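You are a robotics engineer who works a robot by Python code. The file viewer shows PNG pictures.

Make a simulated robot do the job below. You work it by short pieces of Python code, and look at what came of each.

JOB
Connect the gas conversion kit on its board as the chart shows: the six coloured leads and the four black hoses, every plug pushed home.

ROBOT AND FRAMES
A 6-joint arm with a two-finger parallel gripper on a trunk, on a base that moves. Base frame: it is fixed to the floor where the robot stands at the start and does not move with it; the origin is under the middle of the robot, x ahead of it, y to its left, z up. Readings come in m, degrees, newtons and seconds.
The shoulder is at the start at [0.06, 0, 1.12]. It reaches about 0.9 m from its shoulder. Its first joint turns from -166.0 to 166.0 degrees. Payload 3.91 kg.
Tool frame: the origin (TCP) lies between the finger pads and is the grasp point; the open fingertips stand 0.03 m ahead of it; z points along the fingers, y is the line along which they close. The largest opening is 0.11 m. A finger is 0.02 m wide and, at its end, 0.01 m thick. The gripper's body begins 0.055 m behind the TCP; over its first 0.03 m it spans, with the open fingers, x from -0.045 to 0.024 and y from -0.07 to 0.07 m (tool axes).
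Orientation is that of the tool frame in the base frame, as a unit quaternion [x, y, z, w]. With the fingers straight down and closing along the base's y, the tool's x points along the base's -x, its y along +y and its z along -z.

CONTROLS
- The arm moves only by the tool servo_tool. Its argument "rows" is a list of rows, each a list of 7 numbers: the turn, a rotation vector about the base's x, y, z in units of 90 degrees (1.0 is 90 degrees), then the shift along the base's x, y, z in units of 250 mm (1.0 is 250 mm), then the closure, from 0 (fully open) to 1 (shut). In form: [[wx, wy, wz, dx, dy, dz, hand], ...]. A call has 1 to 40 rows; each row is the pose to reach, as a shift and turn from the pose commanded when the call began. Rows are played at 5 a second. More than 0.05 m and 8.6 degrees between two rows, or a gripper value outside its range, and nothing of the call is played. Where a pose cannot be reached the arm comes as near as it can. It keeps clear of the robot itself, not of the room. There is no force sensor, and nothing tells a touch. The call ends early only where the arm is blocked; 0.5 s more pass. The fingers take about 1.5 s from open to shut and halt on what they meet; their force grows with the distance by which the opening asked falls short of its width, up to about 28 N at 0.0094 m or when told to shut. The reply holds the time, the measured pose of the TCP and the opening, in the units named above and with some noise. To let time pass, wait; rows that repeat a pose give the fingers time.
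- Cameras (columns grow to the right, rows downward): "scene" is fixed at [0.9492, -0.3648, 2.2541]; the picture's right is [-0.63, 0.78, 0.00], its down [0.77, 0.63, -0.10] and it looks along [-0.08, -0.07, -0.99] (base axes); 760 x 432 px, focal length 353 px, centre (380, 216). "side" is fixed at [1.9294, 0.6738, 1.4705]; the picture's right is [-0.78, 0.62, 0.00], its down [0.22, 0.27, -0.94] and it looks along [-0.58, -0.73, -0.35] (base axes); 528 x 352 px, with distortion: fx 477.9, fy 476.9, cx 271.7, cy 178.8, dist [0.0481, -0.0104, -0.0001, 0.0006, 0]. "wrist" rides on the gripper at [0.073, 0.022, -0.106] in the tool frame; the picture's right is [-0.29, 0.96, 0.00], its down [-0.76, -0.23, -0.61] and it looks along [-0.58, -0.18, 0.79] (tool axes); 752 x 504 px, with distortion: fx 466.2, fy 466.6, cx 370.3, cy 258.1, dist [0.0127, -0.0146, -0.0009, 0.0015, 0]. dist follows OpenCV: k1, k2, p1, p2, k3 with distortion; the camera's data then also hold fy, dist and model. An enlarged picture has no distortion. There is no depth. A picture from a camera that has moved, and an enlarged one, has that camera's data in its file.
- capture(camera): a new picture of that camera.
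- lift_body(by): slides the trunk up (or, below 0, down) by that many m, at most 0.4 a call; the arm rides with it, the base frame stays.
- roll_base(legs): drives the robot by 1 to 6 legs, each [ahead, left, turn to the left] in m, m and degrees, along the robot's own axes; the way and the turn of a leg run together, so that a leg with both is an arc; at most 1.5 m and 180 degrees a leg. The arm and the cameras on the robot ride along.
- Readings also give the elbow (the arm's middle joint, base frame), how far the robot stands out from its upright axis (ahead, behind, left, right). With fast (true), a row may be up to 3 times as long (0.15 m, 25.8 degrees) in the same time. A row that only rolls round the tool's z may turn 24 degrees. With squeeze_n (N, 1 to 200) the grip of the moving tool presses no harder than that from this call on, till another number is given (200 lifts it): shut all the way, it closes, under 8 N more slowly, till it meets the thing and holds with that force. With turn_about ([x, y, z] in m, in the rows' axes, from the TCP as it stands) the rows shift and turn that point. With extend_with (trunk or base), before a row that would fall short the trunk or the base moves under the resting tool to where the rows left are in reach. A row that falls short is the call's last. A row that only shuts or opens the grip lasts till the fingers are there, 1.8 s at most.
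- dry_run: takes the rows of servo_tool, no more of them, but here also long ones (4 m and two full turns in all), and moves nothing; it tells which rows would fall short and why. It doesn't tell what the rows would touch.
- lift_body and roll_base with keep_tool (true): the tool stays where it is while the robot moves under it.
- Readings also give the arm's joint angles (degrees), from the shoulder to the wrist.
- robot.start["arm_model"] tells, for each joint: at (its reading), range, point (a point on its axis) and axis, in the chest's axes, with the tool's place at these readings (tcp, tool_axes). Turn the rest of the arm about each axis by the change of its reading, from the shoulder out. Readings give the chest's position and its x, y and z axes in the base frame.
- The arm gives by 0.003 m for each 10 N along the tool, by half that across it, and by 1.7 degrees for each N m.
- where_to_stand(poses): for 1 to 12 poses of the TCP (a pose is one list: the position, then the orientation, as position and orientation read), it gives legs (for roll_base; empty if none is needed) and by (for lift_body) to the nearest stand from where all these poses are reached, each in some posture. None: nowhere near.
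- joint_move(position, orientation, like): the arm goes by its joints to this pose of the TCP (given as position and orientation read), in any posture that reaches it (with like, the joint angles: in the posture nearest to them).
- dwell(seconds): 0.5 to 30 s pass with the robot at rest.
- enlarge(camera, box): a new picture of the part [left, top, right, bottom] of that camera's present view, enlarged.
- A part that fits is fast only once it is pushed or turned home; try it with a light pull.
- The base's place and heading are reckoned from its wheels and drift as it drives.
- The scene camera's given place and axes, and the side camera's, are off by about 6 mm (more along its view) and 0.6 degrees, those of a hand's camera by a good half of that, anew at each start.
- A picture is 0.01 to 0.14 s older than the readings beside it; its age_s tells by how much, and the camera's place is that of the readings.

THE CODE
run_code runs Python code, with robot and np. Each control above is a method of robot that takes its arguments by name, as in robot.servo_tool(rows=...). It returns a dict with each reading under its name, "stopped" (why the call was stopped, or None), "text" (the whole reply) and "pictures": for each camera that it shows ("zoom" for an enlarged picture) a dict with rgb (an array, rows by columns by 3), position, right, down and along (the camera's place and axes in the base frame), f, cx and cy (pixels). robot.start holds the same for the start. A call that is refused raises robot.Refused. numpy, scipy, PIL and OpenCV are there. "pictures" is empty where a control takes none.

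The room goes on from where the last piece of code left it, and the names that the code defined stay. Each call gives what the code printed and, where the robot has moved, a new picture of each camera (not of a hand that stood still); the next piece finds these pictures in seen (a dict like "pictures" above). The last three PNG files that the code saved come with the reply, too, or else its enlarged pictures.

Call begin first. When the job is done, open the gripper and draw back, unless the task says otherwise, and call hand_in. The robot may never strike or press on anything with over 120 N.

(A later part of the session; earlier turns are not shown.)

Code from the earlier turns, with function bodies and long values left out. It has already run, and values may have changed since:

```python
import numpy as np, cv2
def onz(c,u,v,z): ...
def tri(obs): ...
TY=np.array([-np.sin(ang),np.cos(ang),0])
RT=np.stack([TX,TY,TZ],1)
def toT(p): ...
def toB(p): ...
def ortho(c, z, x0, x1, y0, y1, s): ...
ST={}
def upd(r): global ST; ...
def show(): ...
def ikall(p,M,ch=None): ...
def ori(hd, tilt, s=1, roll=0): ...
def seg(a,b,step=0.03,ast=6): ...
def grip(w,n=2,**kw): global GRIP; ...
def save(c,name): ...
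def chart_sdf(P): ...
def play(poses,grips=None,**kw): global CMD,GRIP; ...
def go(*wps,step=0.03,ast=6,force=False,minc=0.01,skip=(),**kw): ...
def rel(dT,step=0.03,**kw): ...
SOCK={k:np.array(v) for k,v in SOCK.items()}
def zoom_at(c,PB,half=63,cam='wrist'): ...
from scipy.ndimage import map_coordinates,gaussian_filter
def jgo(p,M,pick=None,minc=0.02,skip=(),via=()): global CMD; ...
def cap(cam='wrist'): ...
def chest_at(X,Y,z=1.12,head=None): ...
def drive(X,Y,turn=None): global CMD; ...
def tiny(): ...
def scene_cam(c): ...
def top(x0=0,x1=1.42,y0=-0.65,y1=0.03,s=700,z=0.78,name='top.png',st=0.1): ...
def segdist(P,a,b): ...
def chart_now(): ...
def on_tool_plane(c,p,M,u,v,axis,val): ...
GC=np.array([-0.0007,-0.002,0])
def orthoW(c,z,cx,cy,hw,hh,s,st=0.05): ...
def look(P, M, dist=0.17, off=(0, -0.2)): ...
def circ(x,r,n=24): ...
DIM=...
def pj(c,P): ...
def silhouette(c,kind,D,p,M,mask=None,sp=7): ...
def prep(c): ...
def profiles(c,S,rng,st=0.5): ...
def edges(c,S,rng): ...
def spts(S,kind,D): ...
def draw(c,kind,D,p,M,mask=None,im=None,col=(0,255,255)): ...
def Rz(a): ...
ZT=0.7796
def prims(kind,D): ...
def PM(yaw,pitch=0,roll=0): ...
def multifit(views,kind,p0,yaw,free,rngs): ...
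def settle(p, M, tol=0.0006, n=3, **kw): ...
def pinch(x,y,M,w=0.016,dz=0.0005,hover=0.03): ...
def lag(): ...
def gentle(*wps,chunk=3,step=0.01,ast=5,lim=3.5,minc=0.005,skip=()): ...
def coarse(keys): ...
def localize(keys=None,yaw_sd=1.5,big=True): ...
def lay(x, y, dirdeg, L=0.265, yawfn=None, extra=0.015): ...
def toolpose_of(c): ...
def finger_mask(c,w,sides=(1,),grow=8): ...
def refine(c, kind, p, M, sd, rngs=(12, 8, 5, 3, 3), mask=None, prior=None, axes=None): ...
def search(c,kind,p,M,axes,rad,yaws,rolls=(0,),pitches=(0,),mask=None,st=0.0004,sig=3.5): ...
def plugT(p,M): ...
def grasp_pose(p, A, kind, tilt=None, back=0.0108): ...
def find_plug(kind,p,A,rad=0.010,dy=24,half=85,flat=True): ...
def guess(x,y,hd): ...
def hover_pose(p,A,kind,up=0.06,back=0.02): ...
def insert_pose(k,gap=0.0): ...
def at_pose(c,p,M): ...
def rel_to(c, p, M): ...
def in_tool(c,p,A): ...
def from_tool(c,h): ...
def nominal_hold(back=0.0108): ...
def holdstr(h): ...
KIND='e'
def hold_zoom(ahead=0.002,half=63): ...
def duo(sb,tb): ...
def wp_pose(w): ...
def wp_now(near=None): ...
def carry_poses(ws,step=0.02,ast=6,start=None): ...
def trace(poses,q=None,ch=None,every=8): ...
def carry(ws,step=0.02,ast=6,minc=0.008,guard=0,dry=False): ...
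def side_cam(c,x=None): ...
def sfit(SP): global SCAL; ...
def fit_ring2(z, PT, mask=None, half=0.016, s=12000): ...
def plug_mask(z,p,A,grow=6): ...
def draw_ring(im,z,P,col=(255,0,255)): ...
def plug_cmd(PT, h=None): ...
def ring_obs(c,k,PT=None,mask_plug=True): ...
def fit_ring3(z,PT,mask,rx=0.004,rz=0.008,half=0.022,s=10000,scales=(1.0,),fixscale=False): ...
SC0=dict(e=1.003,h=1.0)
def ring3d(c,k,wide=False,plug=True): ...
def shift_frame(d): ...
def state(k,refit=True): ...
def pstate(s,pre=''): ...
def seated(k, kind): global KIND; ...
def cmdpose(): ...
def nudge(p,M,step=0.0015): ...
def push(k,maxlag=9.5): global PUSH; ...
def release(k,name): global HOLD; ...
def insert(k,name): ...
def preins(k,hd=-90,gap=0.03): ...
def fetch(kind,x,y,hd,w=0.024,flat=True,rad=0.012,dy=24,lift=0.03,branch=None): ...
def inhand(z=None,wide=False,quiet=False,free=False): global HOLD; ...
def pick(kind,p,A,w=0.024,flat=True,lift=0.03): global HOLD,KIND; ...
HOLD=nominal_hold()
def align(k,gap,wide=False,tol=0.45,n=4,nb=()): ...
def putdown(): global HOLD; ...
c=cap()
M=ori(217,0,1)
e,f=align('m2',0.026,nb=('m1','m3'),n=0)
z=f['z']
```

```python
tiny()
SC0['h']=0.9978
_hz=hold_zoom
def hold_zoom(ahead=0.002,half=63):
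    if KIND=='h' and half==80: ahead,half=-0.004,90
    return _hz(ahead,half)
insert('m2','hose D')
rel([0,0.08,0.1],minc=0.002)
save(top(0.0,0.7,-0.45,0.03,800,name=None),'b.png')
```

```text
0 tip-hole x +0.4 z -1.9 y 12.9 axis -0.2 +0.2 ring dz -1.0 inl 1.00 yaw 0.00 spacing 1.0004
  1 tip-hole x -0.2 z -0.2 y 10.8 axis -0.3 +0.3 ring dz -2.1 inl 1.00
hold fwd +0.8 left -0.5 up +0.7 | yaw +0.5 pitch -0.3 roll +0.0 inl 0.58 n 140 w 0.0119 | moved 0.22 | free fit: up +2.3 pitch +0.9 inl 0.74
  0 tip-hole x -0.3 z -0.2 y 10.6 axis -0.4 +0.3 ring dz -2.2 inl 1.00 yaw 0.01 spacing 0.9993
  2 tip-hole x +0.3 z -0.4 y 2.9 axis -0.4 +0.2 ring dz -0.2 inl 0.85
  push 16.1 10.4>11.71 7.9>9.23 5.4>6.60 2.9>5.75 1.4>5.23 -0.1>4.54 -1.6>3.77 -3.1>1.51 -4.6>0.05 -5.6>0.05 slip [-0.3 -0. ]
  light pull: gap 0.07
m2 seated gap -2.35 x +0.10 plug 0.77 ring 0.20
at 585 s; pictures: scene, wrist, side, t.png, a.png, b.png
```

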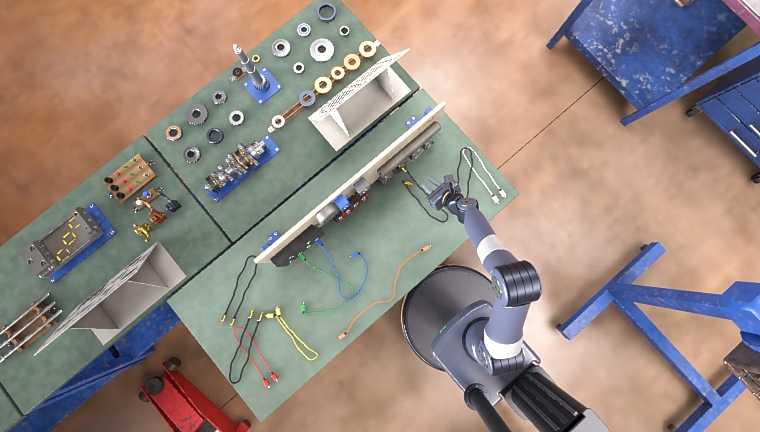

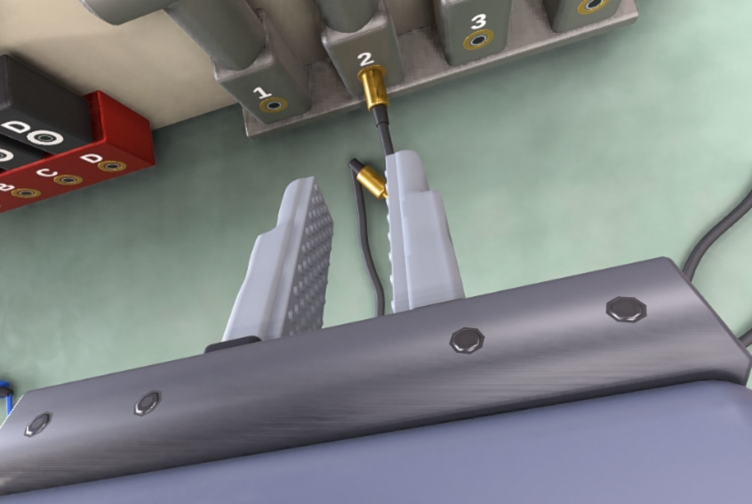

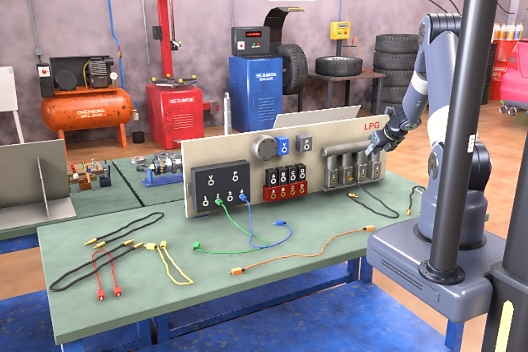

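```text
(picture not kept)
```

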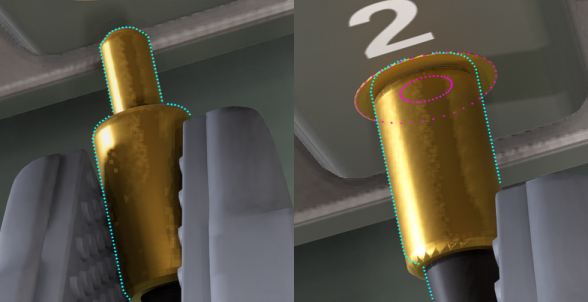

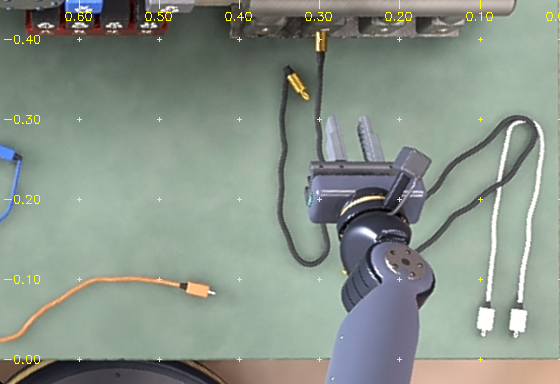

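```python
tiny()
def find_cable(x,y,r=0.0035,half=0.025,s=4000):
    c=cap();z=zoom_at(c,toB([x,y,ZT+r]),half=110);m=finger_mask(z,ST['width'],(1,-1),6)
    im=ortho(z,ZT+r,x-half,x+half,y-half,y+half,s);ok=ortho(dict(z,rgb=(1-m)*255),ZT+r,x-half,x+half,y-half,y+half,s)>250
    f=gaussian_filter(im.astype(float),(1.5,1.5,0))+3;ch=f/f.sum(-1,keepdims=True);d=np.linalg.norm(ch-np.median(ch[ok],0),axis=-1)
    b=((d>0.035)&ok).astype(np.uint8);b=cv2.morphologyEx(b,cv2.MORPH_OPEN,np.ones((5,5),np.uint8))
    dt=cv2.distanceTransform(b,cv2.DIST_L2,5);yy,xx=np.nonzero(dt>0.55*r*s)
    P=np.c_[x+half-xx/s,y-half+yy/s];q=P[np.linalg.norm(P-[x,y],axis=1).argmin()]
    for _ in range(2):
        Q=P[np.linalg.norm(P-q,axis=1)<0.009];q=Q.mean(0)
    v=np.linalg.svd(Q-q,full_matrices=False)[2][0];a=np.degrees(np.arctan2(v[1],v[0]))
    im=im.copy();u=(int((x+half-q[0])*s),int((q[1]-y+half)*s));cv2.line(im,(int(u[0]+v[0]*40),int(u[1]-v[1]*40)),(int(u[0]-v[0]*40),int(u[1]+v[1]*40)),(255,0,0),1)
    print('cable',q,'dir %.0f'%a);return q,a,im
def grab_cable(x,y,hd,s=-1,r=0.0035,w=0.018):
    grip(0.06,squeeze_n=200);M=ori(hd,0,s)
    jgo(toB([x,y,ZT+0.085])-M@[0.006,0,0],M,pick=lambda q:q[4]>0,minc=0.012)
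    q,a,im=find_cable(x,y,r);save(im,'c.png');a=hd+(a-hd+90)%180-90
    pinch(q[0],q[1],ori(a,0,s),w=w)
    if not r*0.6<ST['width']<r*2.4: raise RuntimeError('pinch width')
grab_cable(0.343,-0.295,-90)
p,M=cmdpose();P=toT(p)
gentle((toB([P[0],P[1]+0.01,P[2]+0.015]),None),(toB([0.42,-0.2,P[2]+0.015]),None),(toB([0.44,-0.16,P[2]+0.004]),None),lim=6,minc=-0.004,chunk=4)
grip(0.02);rel([0,0,0.1],minc=-0.004);grip(0.06)
c=cap();save(orthoW(c,ZT+0.007,0.4,-0.25,0.12,0.1,2000),'b.png')
```

```text
cable [ 0.3422 -0.2949] dir 89
off by 0.0032095082267001975 0.11471202213916648
at [ 0.9584 -0.727   0.4   ]
width 0.0062
at 609 s; pictures: scene, wrist, side, t.png, c.png, b.png
```

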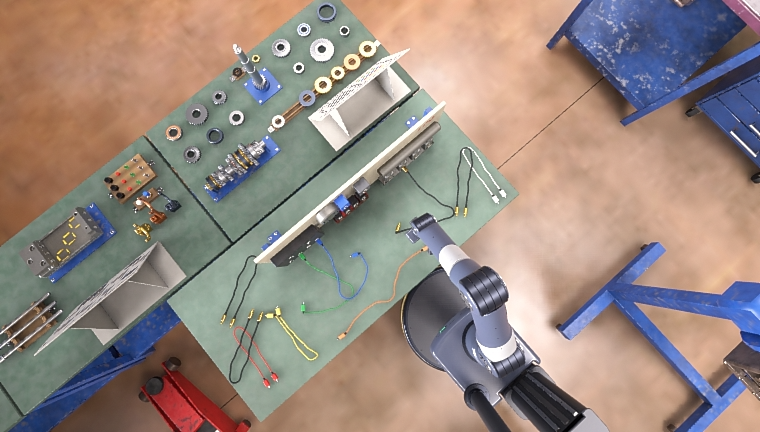

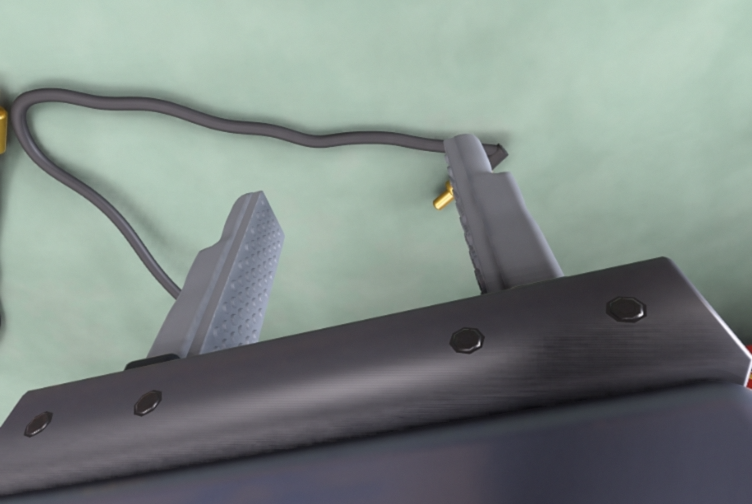

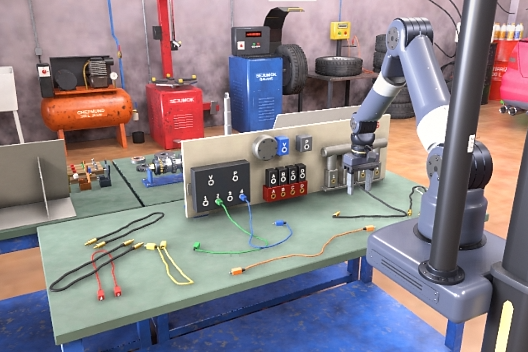

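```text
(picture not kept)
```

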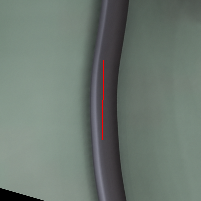

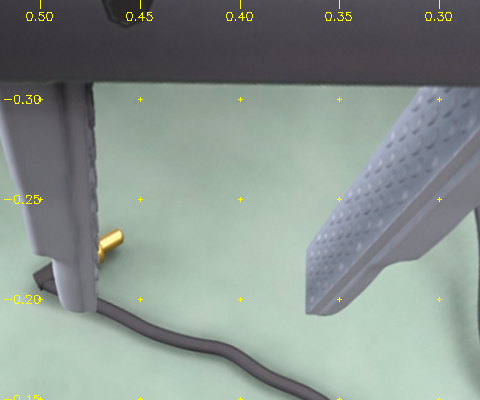

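```python
tiny()
def straighten(kind,x,y,hd,tx,ty,thd,s=1,mid=None,rad=0.014,dy=28):
    global HOLD
    p,A=guess(x,y,hd);grip(0.06,squeeze_n=200);M=ori(hd,0,s)
    jgo(p+[0,0,0.085]-M@[0.012,0,0],M,pick=lambda q:q[4]>0,minc=0.012)
    p,A,inl,im=find_plug(kind,p,A,rad,dy);save(cv2.resize(im,None,fx=0.5,fy=0.5),'c.png')
    if inl<0.7: raise RuntimeError('unsure of plug')
    a=RT.T@A[:,0];h0=hd+(np.degrees(np.arctan2(a[1],a[0]))-hd+180)%360-180;P=toT(p);off=0.0115
    G=P+a*off;pinch(G[0],G[1],ori(h0,0,s),w=0.017,dz=0.0015)
    if not 0.003<ST['width']<0.0075: raise RuntimeError('pin width')
    def pz(x,y,h,dz):
        M=ori(h,0,s);u=np.array([np.cos(np.radians(h)),np.sin(np.radians(h)),0]);return toB(np.array([x,y,ZT+0.002+dz])+u*off)-M@(GC+[0,0,0.03]),M
    u0=a*0.035;c0=P-u0;u1=np.array([np.cos(np.radians(thd)),np.sin(np.radians(thd)),0]);c1=np.array([tx,ty,0])-u1*0.035
    ws=[pz(P[0],P[1],h0,0.012)]
    for t in np.linspace(0,1,9)[1:]:
        h=h0+(thd-h0)*t;u=np.array([np.cos(np.radians(h)),np.sin(np.radians(h)),0]);f=c0+(c1-c0)*t**2+u*0.035;ws.append(pz(f[0],f[1],h,0.012))
    ws.append(pz(tx,ty,thd,0.0005))
    gentle(*ws,chunk=5,step=0.012,ast=7,lim=6,minc=-0.004)
    grip(0.017);rel([0,0,0.06],minc=-0.004)
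rel([0,0.03,0.08])
drive(0.68,0.35)
straighten('h',0.471,-0.226,-151,0.54,-0.26,-50,s=-1);show()
save(top(0.2,0.8,-0.45,0.03,800,name=None),'b.png')
```

```text
robot at T [0.6868 0.3491 0.    ] -89.8871829057873
plug (0.4743 -0.2267 z+1.3) hd -150.4 pitch 0.1 roll -0.1 score 5.1 inl 0.77 n 226
at [-0.2962  0.0713 -0.7   ]
width 0.0059
T [ 0.5482 -0.2661  0.8718] z [ 0.0007  0.0019 -1.    ] x [-0.6373  0.7706  0.001 ] w 0.0168 q [13.8, 65.2, 0.0, 60.9, -0.1, 53.8, -53.4] trunk [-0.56, 0.03]
at 627 s; pictures: scene, wrist, side, t.png, c.png, b.png
```

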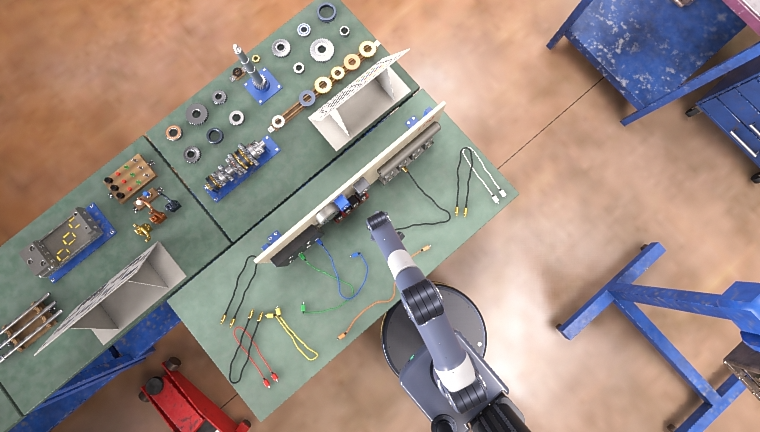

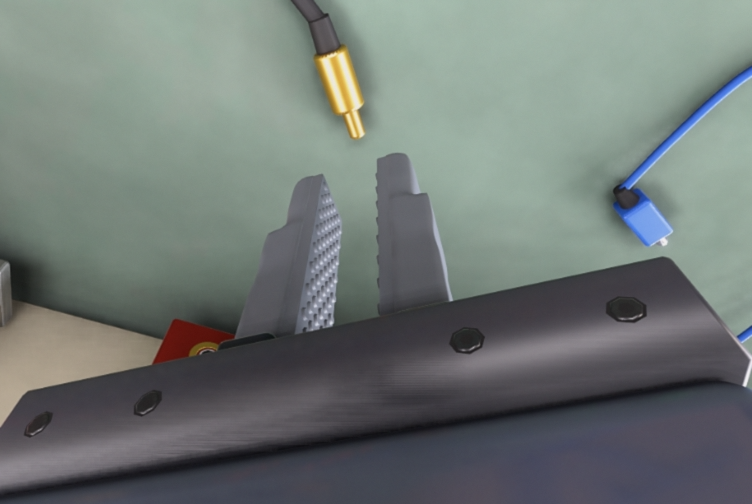

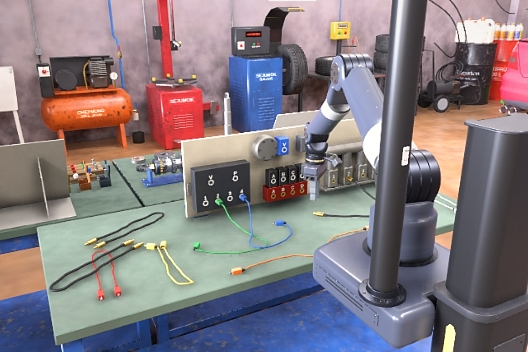

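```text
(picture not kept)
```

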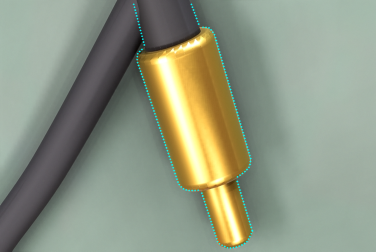

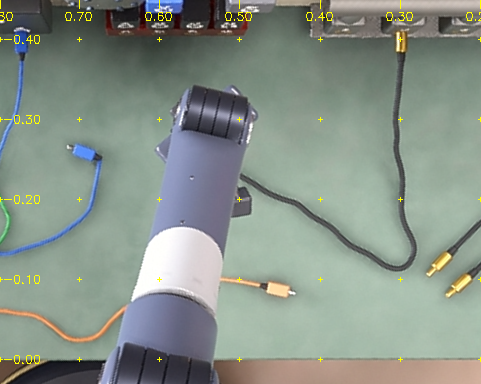

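```python
tiny()
rel([0,0.06,0.06])
fetch('h',0.54,-0.26,-50);show()
carry([(0.53,-0.31,0.83,-75,45),preins('hD',gap=0.034)],step=0.012)
insert('hD','hose D')
rel([0,0.08,0.1],minc=0.002)
save(top(0.0,0.7,-0.45,0.03,800,name=None),'b.png')
```

```text
plug (0.5401 -0.2604 z+0.7) hd -49.5 pitch 0.1 roll 0.0 score 5.2 inl 0.95 n 194
near (0.5408 -0.2599 z+0.7) hd -49.4 pitch 0.1 roll 0.0 inl 0.85
hold fwd +1.7 left -0.4 up +0.7 | yaw +0.8 pitch -0.3 roll +0.0 inl 0.71 n 141 w 0.0117 | moved 0.04 | free fit: up +0.8 pitch +1.2 inl 0.73
T [ 0.5184 -0.2362  0.8356] z [ 0.4666 -0.5333 -0.7056] x [ 0.4636 -0.5319  0.7087] w 0.0117 q [32.2, 69.2, 0.0, 77.2, 72.0, 45.6, 47.9] trunk [-0.56, 0.03]
  0 tip-hole x -5.9 z -1.7 y 19.5 axis +0.4 -0.2 ring dz +1.0 inl 1.00 yaw 0.09 spacing 0.9888
  1 tip-hole x +1.6 z -1.5 y 11.6 axis +0.6 -0.2 ring dz +1.7 inl 1.00
hold fwd +1.9 left -0.3 up +0.7 | yaw +1.1 pitch -0.3 roll +0.0 inl 0.69 n 142 w 0.0118 | moved 0.20 | free fit: up -0.1 pitch +1.4 inl 0.77
  0 tip-hole x +1.7 z -1.4 y 11.5 axis +0.9 -0.2 ring dz +1.5 inl 1.00 yaw 0.01 spacing 0.9900
  2 tip-hole x -0.4 z +0.4 y 2.9 axis -0.1 -0.1 ring dz +1.8 inl 0.83
  push 15.7 10.4>11.03 7.9>9.32 5.4>8.22 3.9>6.39 2.4>5.70 0.9>5.19 -0.6>4.79 -2.1>4.00 -3.6>0.97 -5.1>-0.04 -6.1>-0.09 slip [-0.4 -0.1]
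  light pull: gap -0.26
hD seated gap -0.15 x +0.01 plug 0.81 ring 0.34
at 657 s; pictures: scene, wrist, side, t.png, a.png, b.png
```

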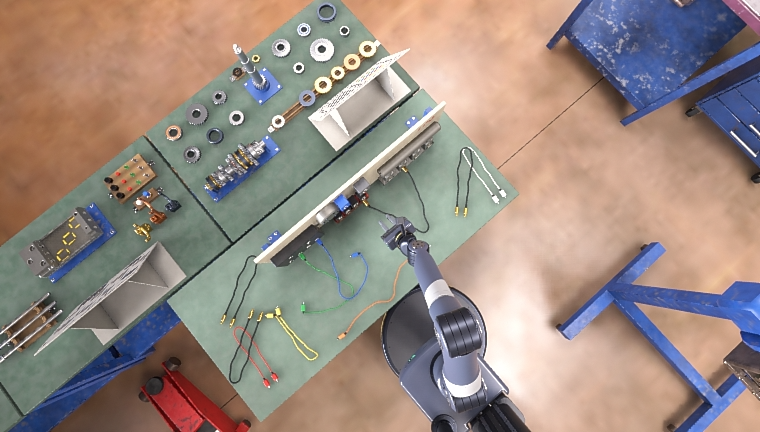

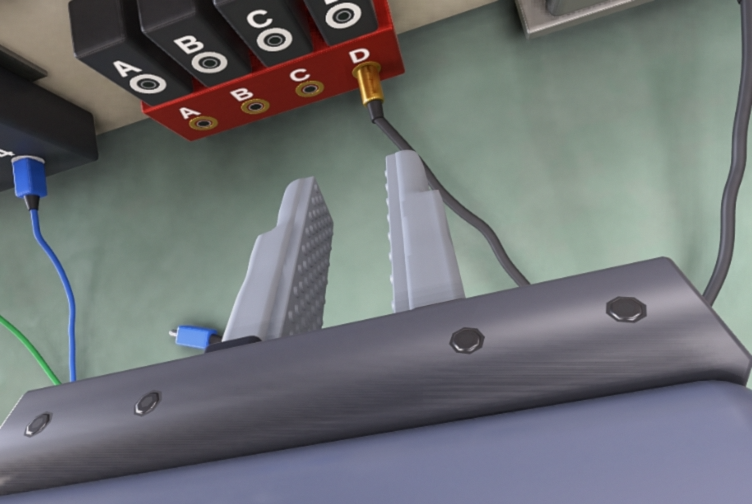

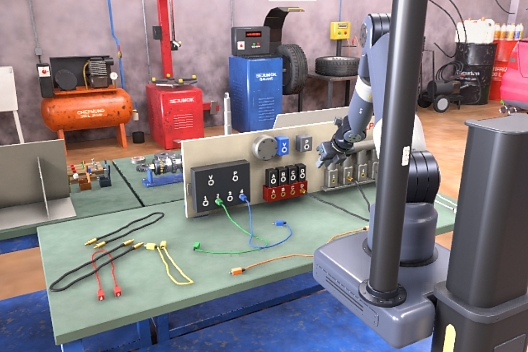

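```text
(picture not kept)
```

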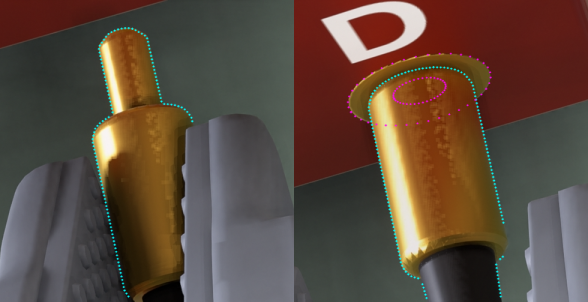

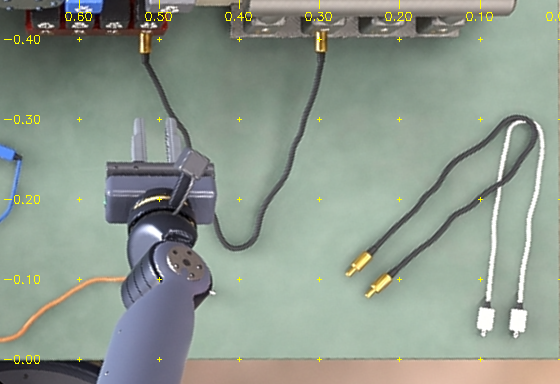

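```python
tiny()
def ring3d(c,k,wide=False,plug=True):
    z=zoom_at(c,toB(SOCK[k]));m=finger_mask(z,ST['width'],(1,-1))
    if plug and HOLD is not None: m=m|plug_mask(z,*from_tool(z,HOLD))
    f=fit_ring3(z,SOCK[k],m,*( (0.011,0.011) if wide else (0.004,0.007)),scales=(0.92,0.95,0.975,1,1.025,1.05,1.08) if wide else (0.98,1,1.02))
    if f is None: return None
    f['Q']=f['o']+(f['P']-f['o'])*SC0.get(k[0] if k[0] in'hm' else 'e')/f['sx'];return f
SC0.update(h=1.007,m=0.9978,e=1.004)
carry([(0.5,-0.2,1.0,-60,30)],step=0.04)
drive(0.40,0.35)
fetch('h',0.258,-0.111,42);show()
carry([(0.25,-0.13,0.9,42,45),(0.2,-0.17,1.05,42,35),(0.18,-0.17,1.2,50,20),(0.2,-0.15,1.3,60,5)],step=0.015,guard=4);upd(robot.dwell(seconds=1));show()
save(top(-0.05,0.65,-0.45,0.03,700,name=None),'b.png')
```

```text
robot at T [0.4024 0.3505 0.    ] -90.05748112036308
plug (0.2493 -0.1060 z+1.3) hd 44.8 pitch 0.7 roll 0.1 score 5.2 inl 0.85 n 191
near (0.2486 -0.1075 z+1.3) hd 44.7 pitch 0.7 roll 0.1 inl 0.89
hold fwd -0.6 left -0.7 up +0.7 | yaw -0.2 pitch +0.6 roll +0.0 inl 0.76 n 135 w 0.0125 | moved 0.10 | free fit: up -0.3 pitch +1.2 inl 0.78
T [ 0.2289 -0.1315  0.8387] z [ 0.5018  0.5003 -0.7057] x [0.5    0.4979 0.7085] w 0.0125 q [27.3, 78.8, 0.0, 50.5, 12.2, 94.2, 13.5] trunk [-0.56, 0.03]
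PATH BAD margin -9.0 err 0.0000 jump 2.4 [ 24.3832  36.6896  28.755    0.5741 119.4695   5.6167] (0.0472, 'table', 'finger')
0 [27. 77. 51. 13. 95. 14.] 0.0 (0.0472, 'table', 'finger')
8 [ 28.  68.  47.  14. 105.  19.] 0.0 (0.115, 'manif', 'body')
16 [ 29.  62.  35.  12. 116.  21.] 0.0 (0.1585, 'manif', 'body')
24 [ 28.  53.  29.   7. 121.  17.] 0.0 (0.2421, 'board', 'body')
32 [ 25.  40.  28.   1. 120.   8.] 0.0 (0.3498, 'board', 'finger')
34 [ 24.  37.  29.   1. 119.   6.] 0.0 (0.3746, 'board', 'finger')
Traceback (most recent call last):
  File "code87", line 13, in <module>
    carry([(0.25,-0.13,0.9,42,45),(0.2,-0.17,1.05,42,35),(0.18,-0.17,1.2,50,20),(0.2,-0.15,1.3,60,5)],step=0.015,guard=4);upd(robot.dwell(seconds=1));show()
    ~~~~~^^^^^^^^^^^^^^^^^^^^^^^^^^^^^^^^^^^^^^^^^^^^^^^^^^^^^^^^^^^^^^^^^^^^^^^^^^^^^^^^^^^^^^^^^^^^^^^^^^^^^^^^^^^^^^^^
  File "code64", line 24, in carry
    if not ok: raise RuntimeError('path bad')
               ^^^^^^^^^^^^^^^^^^^^^^^^^^^^^^
RuntimeError: path bad
at 671 s; pictures: scene, wrist, side, t.png, a.png
```

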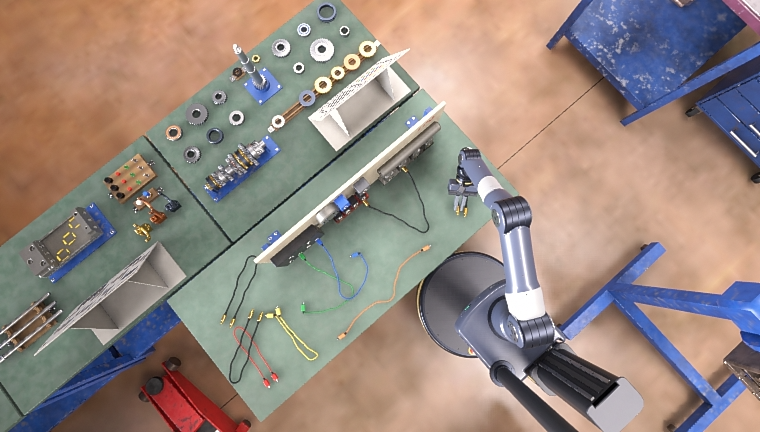

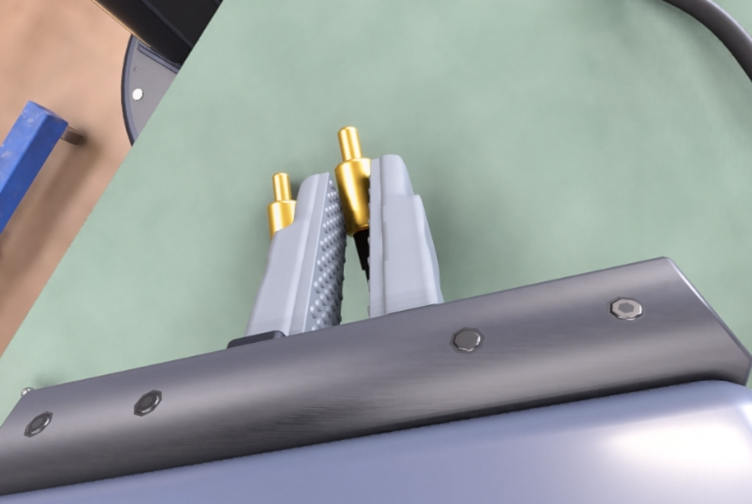

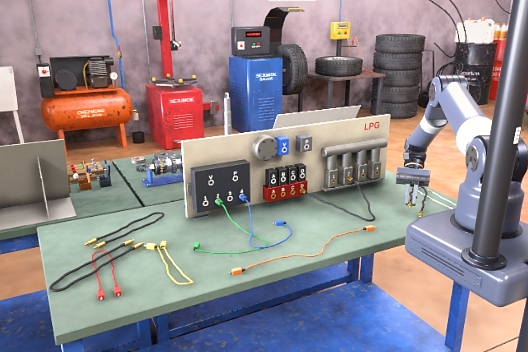

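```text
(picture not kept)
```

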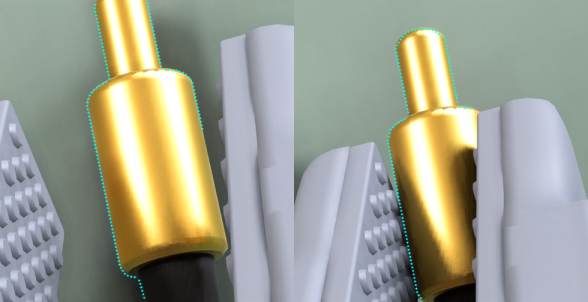

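```python
tiny()
carry([(0.25,-0.13,0.9,42,40),(0.22,-0.16,1.02,70,10),(0.2,-0.16,1.15,150,5),(0.2,-0.19,1.28,200,30),(0.22,-0.19,1.39,215,45)],step=0.015,ast=7,guard=5);upd(robot.dwell(seconds=1));show()
save(duo([330,20,528,250],[400,120,560,260]),'b.png')
```

```text
T [ 0.2418 -0.1722  1.4119] z [-0.5792 -0.4088 -0.7053] x [-0.5779 -0.4043  0.7089] w 0.0125 q [5.6, 12.9, 0.0, 59.2, -33.2, 77.0, -132.3] trunk [-0.56, 0.03]
at 685 s; pictures: scene, wrist, side, t.png, b.png
```

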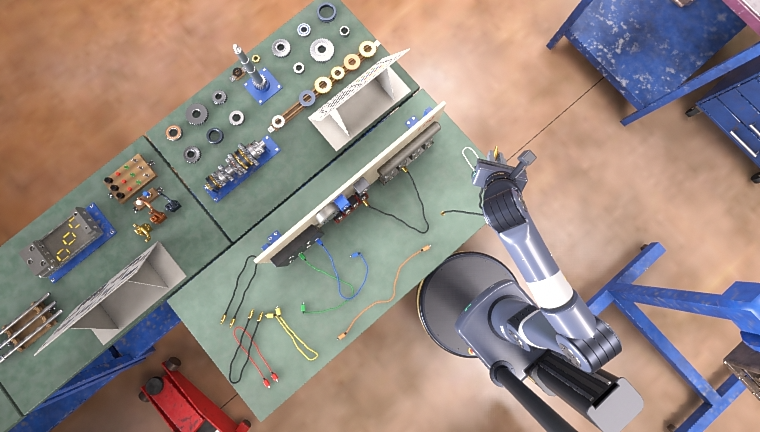

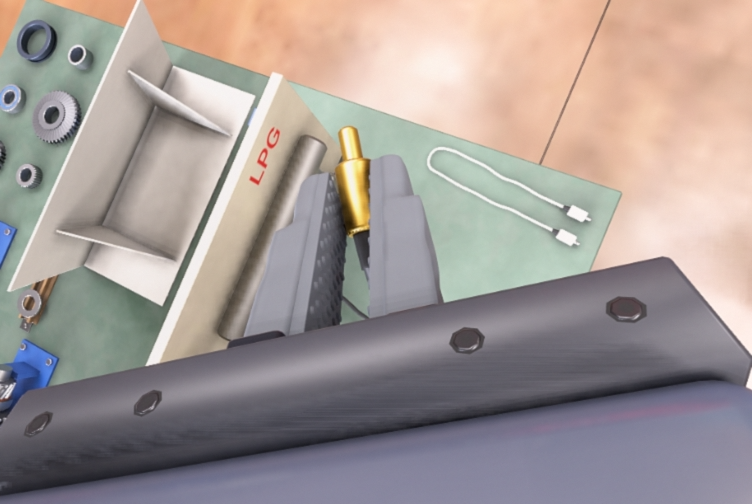

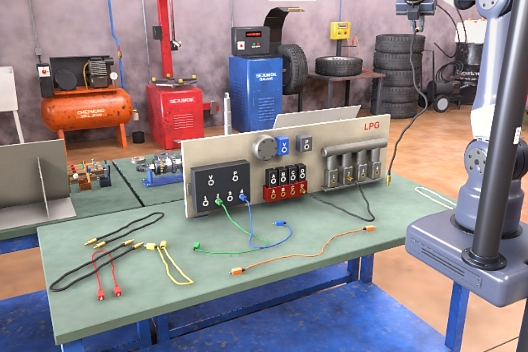

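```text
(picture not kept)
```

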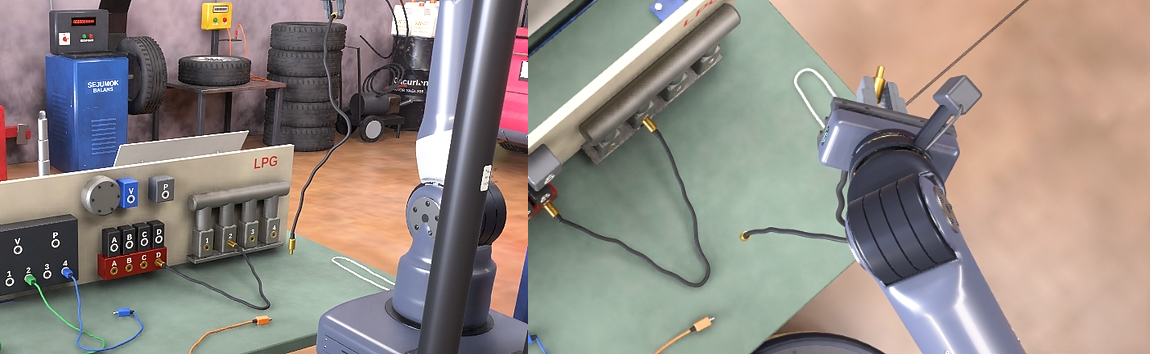

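```python
tiny()
def tri2(su,tu):
    p,e=tri([(side_cam(cap('side')),*su),(scene_cam(cap('scene')),*tu)]);print('at',toT(p),e);return toT(p)
tip=tri2((388,187),(443,212));w=wp_now(215);off=tip-w[:3];print(off)
F=np.array([0.17,-0.2,ZT])-off
carry([(F[0],F[1],F[2]+0.03,200,40)],step=0.015);upd(robot.dwell(seconds=1))
carry([(F[0],F[1],F[2],200,40),(F[0]+0.025,F[1]+0.005,F[2]-0.03,200,40),(0.22,-0.17,1.23,205,45),(0.33,-0.16,1.14,215,45),(0.45,-0.2,1.02,235,45),(0.53,-0.28,0.9,255,45),(0.555,-0.34,0.845,270,45),preins('hC',270,0.034)],step=0.015)
show();insert('hC','hose C')
rel([0,0.08,0.1],minc=0.002)
save(top(0.0,0.7,-0.45,0.03,800,name=None),'b.png')
```

```text
at [ 0.3196 -0.1576  0.8806] [0.0002, 0.0002]
[ 0.0996  0.0324 -0.5094]
T [ 0.5539 -0.3283  0.8409] z [-0.0001 -0.7099 -0.7043] x [ 0.0014 -0.7043  0.7099] w 0.0124 q [-18.1, 68.9, 0.0, 75.8, -124.3, 15.1, -42.1] trunk [-0.56, 0.03]
  0 tip-hole x +4.6 z -0.9 y 22.2 axis -0.1 +0.6 ring dz +0.0 inl 1.00 yaw -0.03 spacing 1.0012
  1 tip-hole x -1.1 z -1.2 y 9.9 axis +0.0 +0.6 ring dz +0.9 inl 0.99
hold fwd -0.3 left -0.7 up +0.7 | yaw -0.3 pitch +0.6 roll +0.0 inl 0.69 n 136 w 0.0124 | moved 0.31 | free fit: up -0.3 pitch +1.7 inl 0.77
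  0 tip-hole x -1.0 z -1.3 y 9.5 axis -0.1 +0.6 ring dz +1.1 inl 0.99 yaw 0.03 spacing 1.0000
  5 tip-hole x -0.1 z -0.1 y 2.9 axis -0.2 +0.6 ring dz -0.9 inl 0.82
  push 16.0 10.4>10.46 7.9>8.97 5.4>6.45 2.9>5.66 1.4>5.13 -0.1>4.64 -1.6>4.15 -3.1>0.28 -4.1>0.18 slip [-0.1  0.2]
  light pull: gap 0.19
hC seated gap 0.18 x -0.04 plug 0.77 ring 0.33
at 718 s; pictures: scene, wrist, side, t.png, a.png, b.png
```

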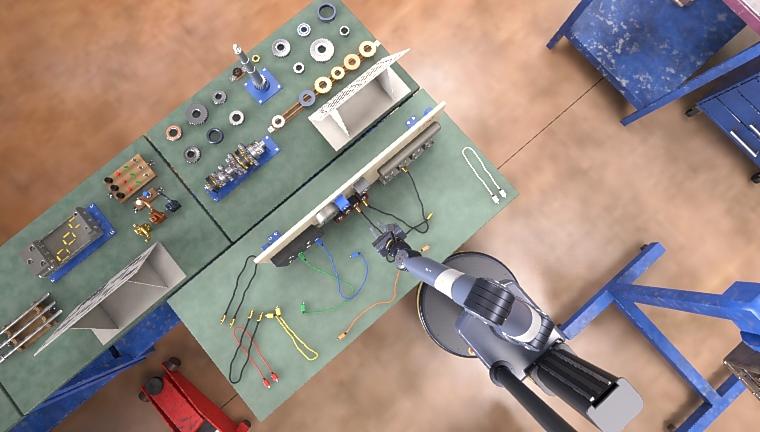

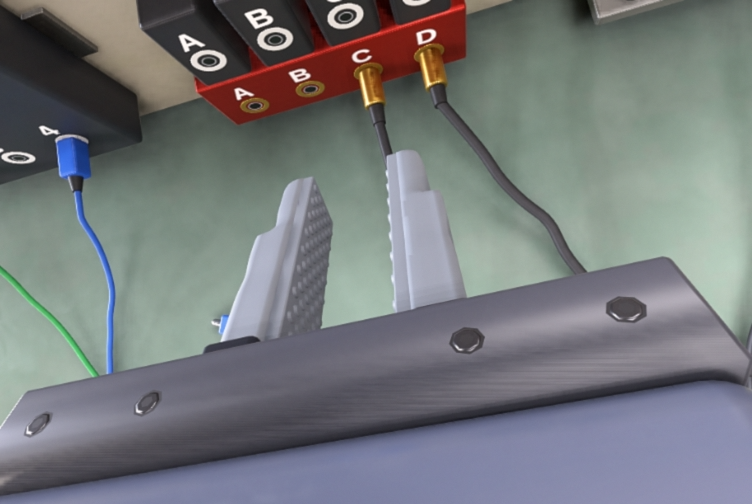

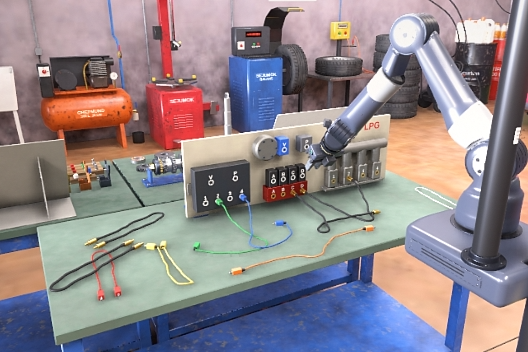

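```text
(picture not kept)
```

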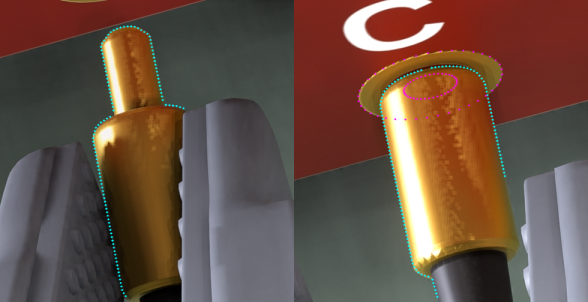

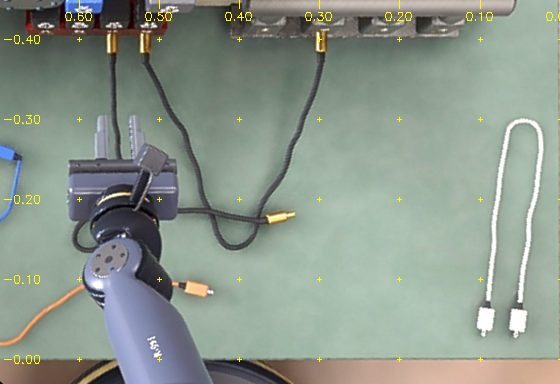

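```python
tiny()
_src_push_over=5.3
def push(k,maxlag=9.8):
    global PUSH
    pin=DIM[KIND][4]*1000;s=state(k);g0=s['gap'];pc,Mc=cmdpose();PUSH=(pc,Mc,g0);log=['%.1f'%g0]
    if not pin+0.5<g0<pin+5: save(s['im'],'a.png');raise RuntimeError('start gap %.1f'%g0)
    g=pin-2.5;prev=g0
    while True:
        nudge(pc-TY*(g0-g)*1e-3,Mc);s=state(k);log.append('%.1f>%.2f'%(g,s['gap']))
        over=s['gap']-g+s['slip'][0]
        if s['gap']>pin-1.2 and over>3:
            print(' '.join(log));pstate(s);save(s['im'],'a.png');nudge(pc,Mc);raise RuntimeError('pin did not enter')
        if not np.isfinite(s['gap']) or over>maxlag or s['slip'][0]<-2.0:
            print(' '.join(log));pstate(s);save(s['im'],'a.png');nudge(pc-TY*(g0-g-3)*1e-3,Mc);raise RuntimeError('push stopped')
        if s['gap']<0.5 and abs(prev-s['gap'])<0.15 and over>5.3: break
        prev=s['gap'];g-=2.5 if over<2 and s['gap']>3 else 1.5 if s['gap']>0.45 else 1.0
    print('  push',' '.join(log),'slip',s['slip'][:2].round(1))
    gh=s['gap'];g_free=gh+s['slip'][0]
    nudge(pc-TY*(g0-g_free-1.8)*1e-3,Mc,0.003);s=state(k);print('  light pull: gap %.2f'%s['gap'])
    if not s['gap']<gh+0.3: save(s['im'],'a.png');raise RuntimeError('came back under the light pull')
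    nudge(pc-TY*(g0-g_free)*1e-3,Mc,0.003)
    return s
def options(plug,k,Xs):
    for X in Xs:
        ch=chest_at(X,0.35)
        f=lambda pm:[q.round(0) for q in ikall(*pm,ch) if q[4]>0]
        print(X,'pick',f(grasp_pose(*guess(*plug),'e')) if plug else None,'ins',f(insert_pose(k)))
options((0.338,-0.179,187),'m4',(0.0,0.04,0.08))
```

```text
0.0 pick [array([-49., 103.,   1., -33., 106., -49.])] ins [array([-18.,  70.,  68., -98.,  13., -69.])]
0.04 pick [array([-47.,  92.,  25., -33.,  94., -43.])] ins [array([ -14.,   69.,   71., -113.,   10.,  -57.])]
0.08 pick [array([-44.,  87.,  38., -34.,  87., -41.])] ins [array([  -9.,   68.,   73., -131.,    9.,  -42.])]
at 718 s; pictures: t.png
```

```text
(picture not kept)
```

```python
tiny()
p,A=guess(0.335,-0.177,187);grip(0.05)
carry([(0.45,-0.22,0.95,230,45)],step=0.03)
jgo(*hover_pose(p,A,'h'),pick=lambda q:q[4]>0,minc=0.012)
pg,Ag,inl,im=find_plug('h',p,A,0.014,24,flat=False);save(im,'a.png')
```

```text
plug (0.3419 -0.1725 z+1.2) hd -168.9 pitch -11.5 roll 0.0 score 4.8 inl 0.89 n 182
at 723 s; pictures: scene, wrist, side, t.png, a.png
```

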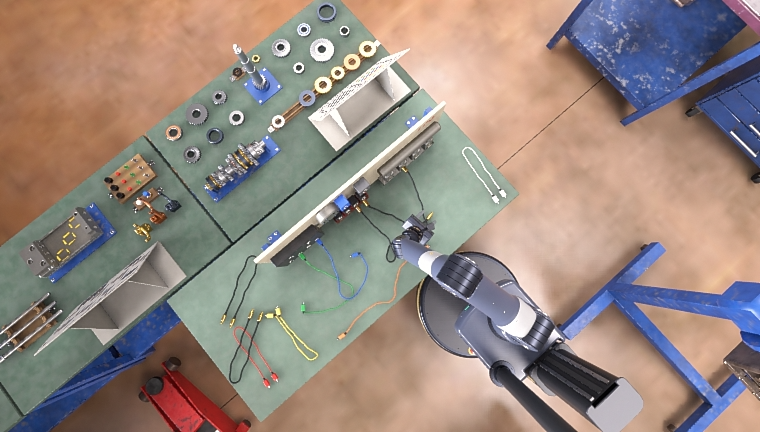

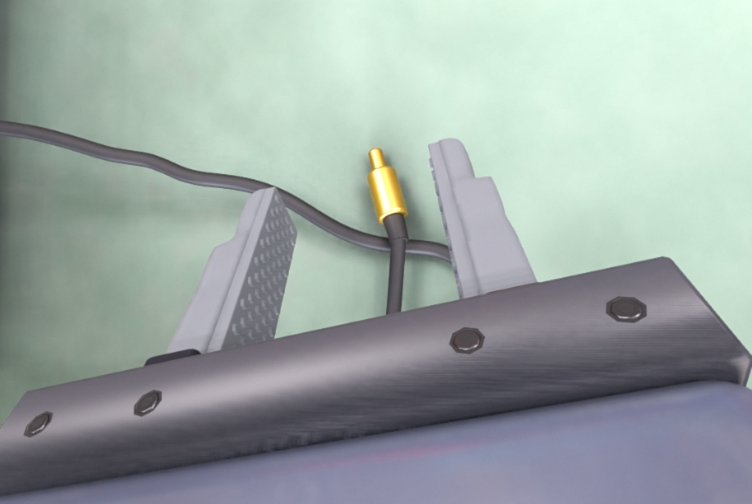

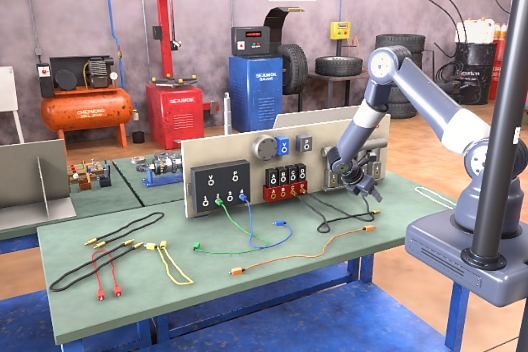

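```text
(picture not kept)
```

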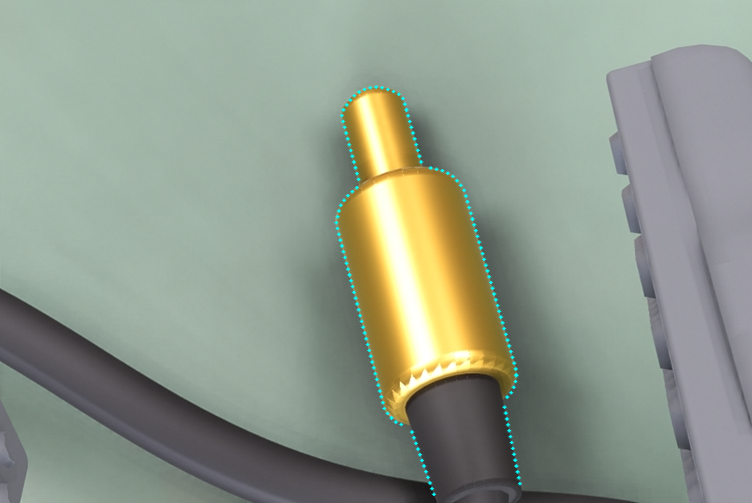

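```python
tiny()
def setdown(x,y,hd,via=()):
    # lay the held plug flat on the table
    global HOLD
    M=RT@PM(hd)@HOLD[1].T;P=toB([x,y,ZT+0.0078]);g=P-M@HOLD[0]
    low=min((g+M@(GC+[sx*0.01,0,0.03]))[2] for sx in(-1,1));g[2]+=max(0,ZT+0.0003-low)
    if via: carry(via,step=0.012,guard=5)
    go((g+[0,0,0.015],M),step=0.015,minc=0);play(seg(cmdpose(),(g,M),0.005))
    grip(0.024);rel([0,0,0.07],minc=-0.008);HOLD=None
pick('h',pg,Ag,flat=False)
setdown(0.21,-0.235,215,via=[(0.27,-0.2,0.825,200,45)])
rel([0,0.03,0.1])
upd(robot.roll_base(legs=[[0,-0.39,0]],keep_tool=True));CMD=None;print(toT(ST['chest position']));show()
fetch('h',0.21,-0.235,215,rad=0.016);show()
```

```text
near (0.3414 -0.1736 z-0.0) hd -168.8 pitch -11.8 roll 0.0 inl 0.91
hold fwd -2.0 left -1.5 up +0.4 | yaw +0.7 pitch -12.1 roll +0.2 inl 0.71 n 125 w 0.0117 | moved 0.13 | free fit: up -3.2 pitch +2.1 inl 0.81
off by 0.0031964661234921933 0.20827293613833925
[0.0055 0.3519 1.1192]
T [ 0.2264 -0.1876  0.9723] z [-0.6974 -0.4713 -0.5399] x [-0.4451 -0.3057  0.8417] w 0.0237 q [-43.8, 59.4, 0.0, 72.6, -59.2, 75.0, -49.6] trunk [-0.56, 0.03]
plug (0.2216 -0.2421 z-0.0) hd -178.1 pitch 0.0 roll -0.0 score 0.8 inl 0.10 n 185
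Traceback (most recent call last):
  File "code92", line 15, in <module>
    fetch('h',0.21,-0.235,215,rad=0.016);show()
    ~~~~~^^^^^^^^^^^^^^^^^^^^^^^^^^^^^^^
  File "code74", line 51, in fetch
    if inl<0.7: save(im,'a.png');raise RuntimeError('unsure of plug')
                                 ^^^^^^^^^^^^^^^^^^^^^^^^^^^^^^^^^^^^
RuntimeError: unsure of plug
at 747 s; pictures: scene, wrist, side, t.png, a.png
```

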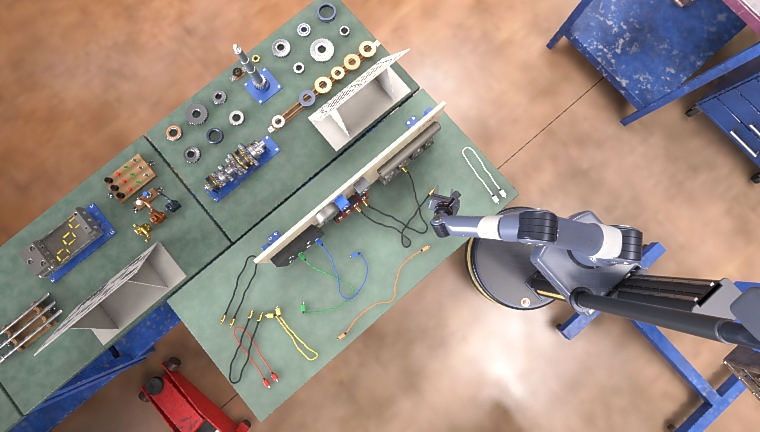

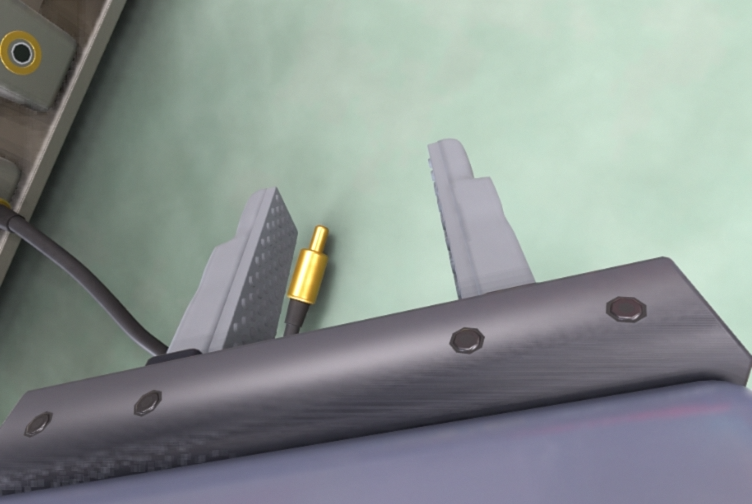

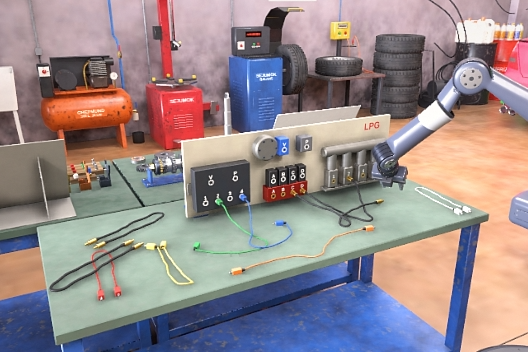

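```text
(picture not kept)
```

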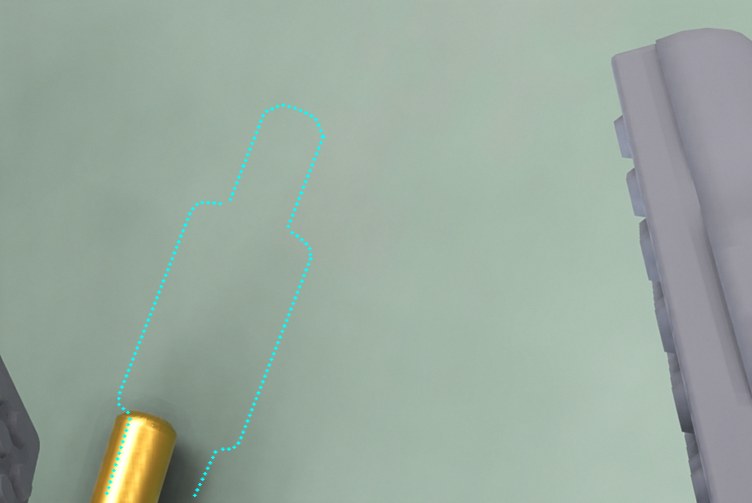

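```python
tiny()
def px_plug(face,rear,c=None):
    c=cap() if c is None else c;a=toT(onz(c,*face,ZT+0.007));b=toT(onz(c,*rear,ZT+0.007));r=(a[0],a[1],np.degrees(np.arctan2(a[1]-b[1],a[0]-b[0])));print(np.round(r,3));return r
x,y,hd=px_plug((316,253),(303,300))
fetch('h',x,y,hd);show()
carry([(0.21,-0.27,0.84,215,45),(0.175,-0.33,0.845,255,45),preins('m4',270,0.036)],step=0.012,guard=5);show()
insert('m4','hose C')
rel([0,0.08,0.1],minc=0.002)
save(top(0.0,0.7,-0.45,0.03,800,name=None),'b.png')
```

```text
[   0.258   -0.242 -171.966]
plug (0.2567 -0.2464 z-1.0) hd -172.2 pitch -3.4 roll 0.2 score 5.6 inl 0.94 n 187
near (0.2576 -0.2462 z-1.0) hd -172.2 pitch -3.4 roll 0.2 inl 0.91
hold fwd -0.9 left -0.7 up +0.8 | yaw +0.7 pitch -4.0 roll +0.0 inl 0.83 n 132 w 0.0118 | moved 0.07 | free fit: up -0.3 pitch -0.2 inl 0.78
T [ 0.289  -0.2391  0.8366] z [-0.7055 -0.0987 -0.7018] x [-0.6953 -0.0952  0.7124] w 0.0118 q [-40.3, 92.6, 0.0, 19.0, -37.4, 95.2, -52.2] trunk [-0.56, 0.03]
T [ 0.1608 -0.3266  0.8569] z [-0.0022 -0.7028 -0.7114] x [ 0.0026 -0.7114  0.7028] w 0.0118 q [-18.6, 66.8, 0.0, 76.5, -116.6, 14.3, -49.6] trunk [-0.56, 0.03]
  0 tip-hole x +5.5 z -0.5 y 23.6 axis +0.8 -4.6 ring dz -1.5 inl 1.00 yaw -0.00 spacing 0.9980
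  1 tip-hole x -1.0 z +0.8 y 11.3 axis -0.1 +0.1 ring dz -0.9 inl 1.00
hold fwd -0.6 left -0.8 up +0.7 | yaw +0.3 pitch -4.0 roll +0.0 inl 0.75 n 134 w 0.0118 | moved 0.30 | free fit: up +2.1 pitch -1.6 inl 0.75
  0 tip-hole x -1.0 z +0.2 y 10.5 axis -0.4 +0.1 ring dz -0.8 inl 1.00 yaw -0.12 spacing 0.9987
  2 tip-hole x +0.4 z +0.3 y 2.8 axis -0.4 +0.1 ring dz -0.6 inl 0.82
  push 15.5 10.4>10.24 7.9>9.01 5.4>6.30 2.9>5.65 1.4>5.17 -0.1>4.43 -1.6>3.63 -3.1>1.76 -4.6>-0.22 -5.6>-0.29 -6.6>-0.30 slip [-0.   0.1]
  light pull: gap -0.32
m4 seated gap 0.01 x +0.22 plug 0.84 ring 0.32
at 783 s; pictures: scene, wrist, side, t.png, a.png, b.png
```

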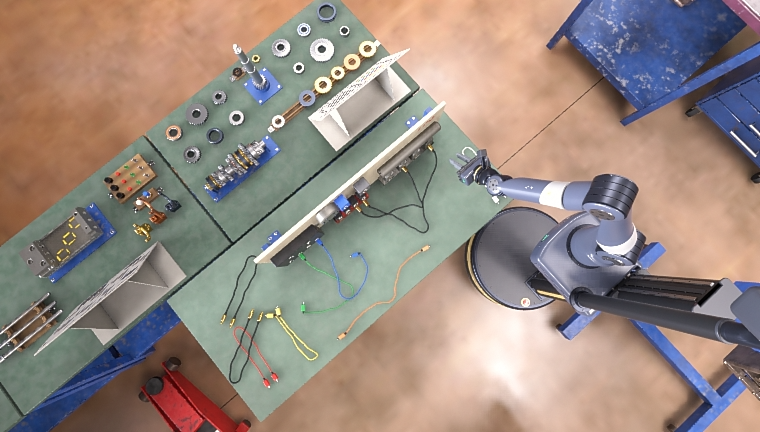

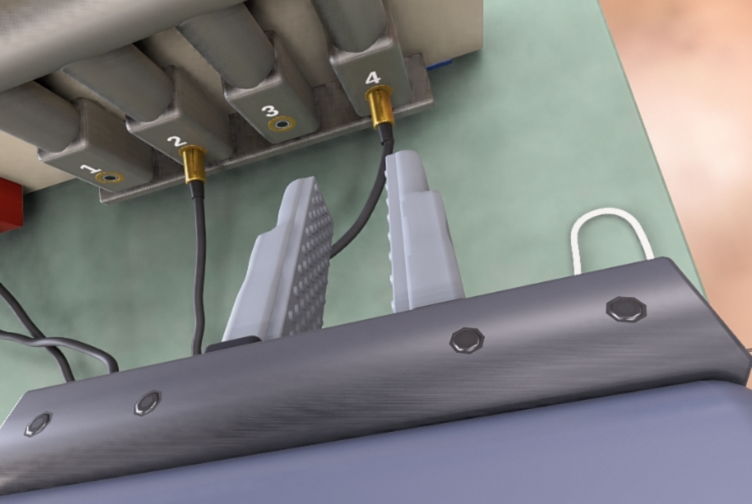

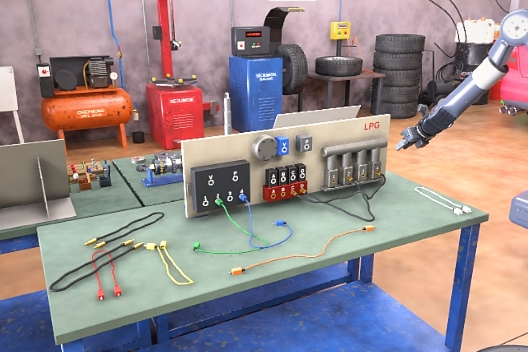

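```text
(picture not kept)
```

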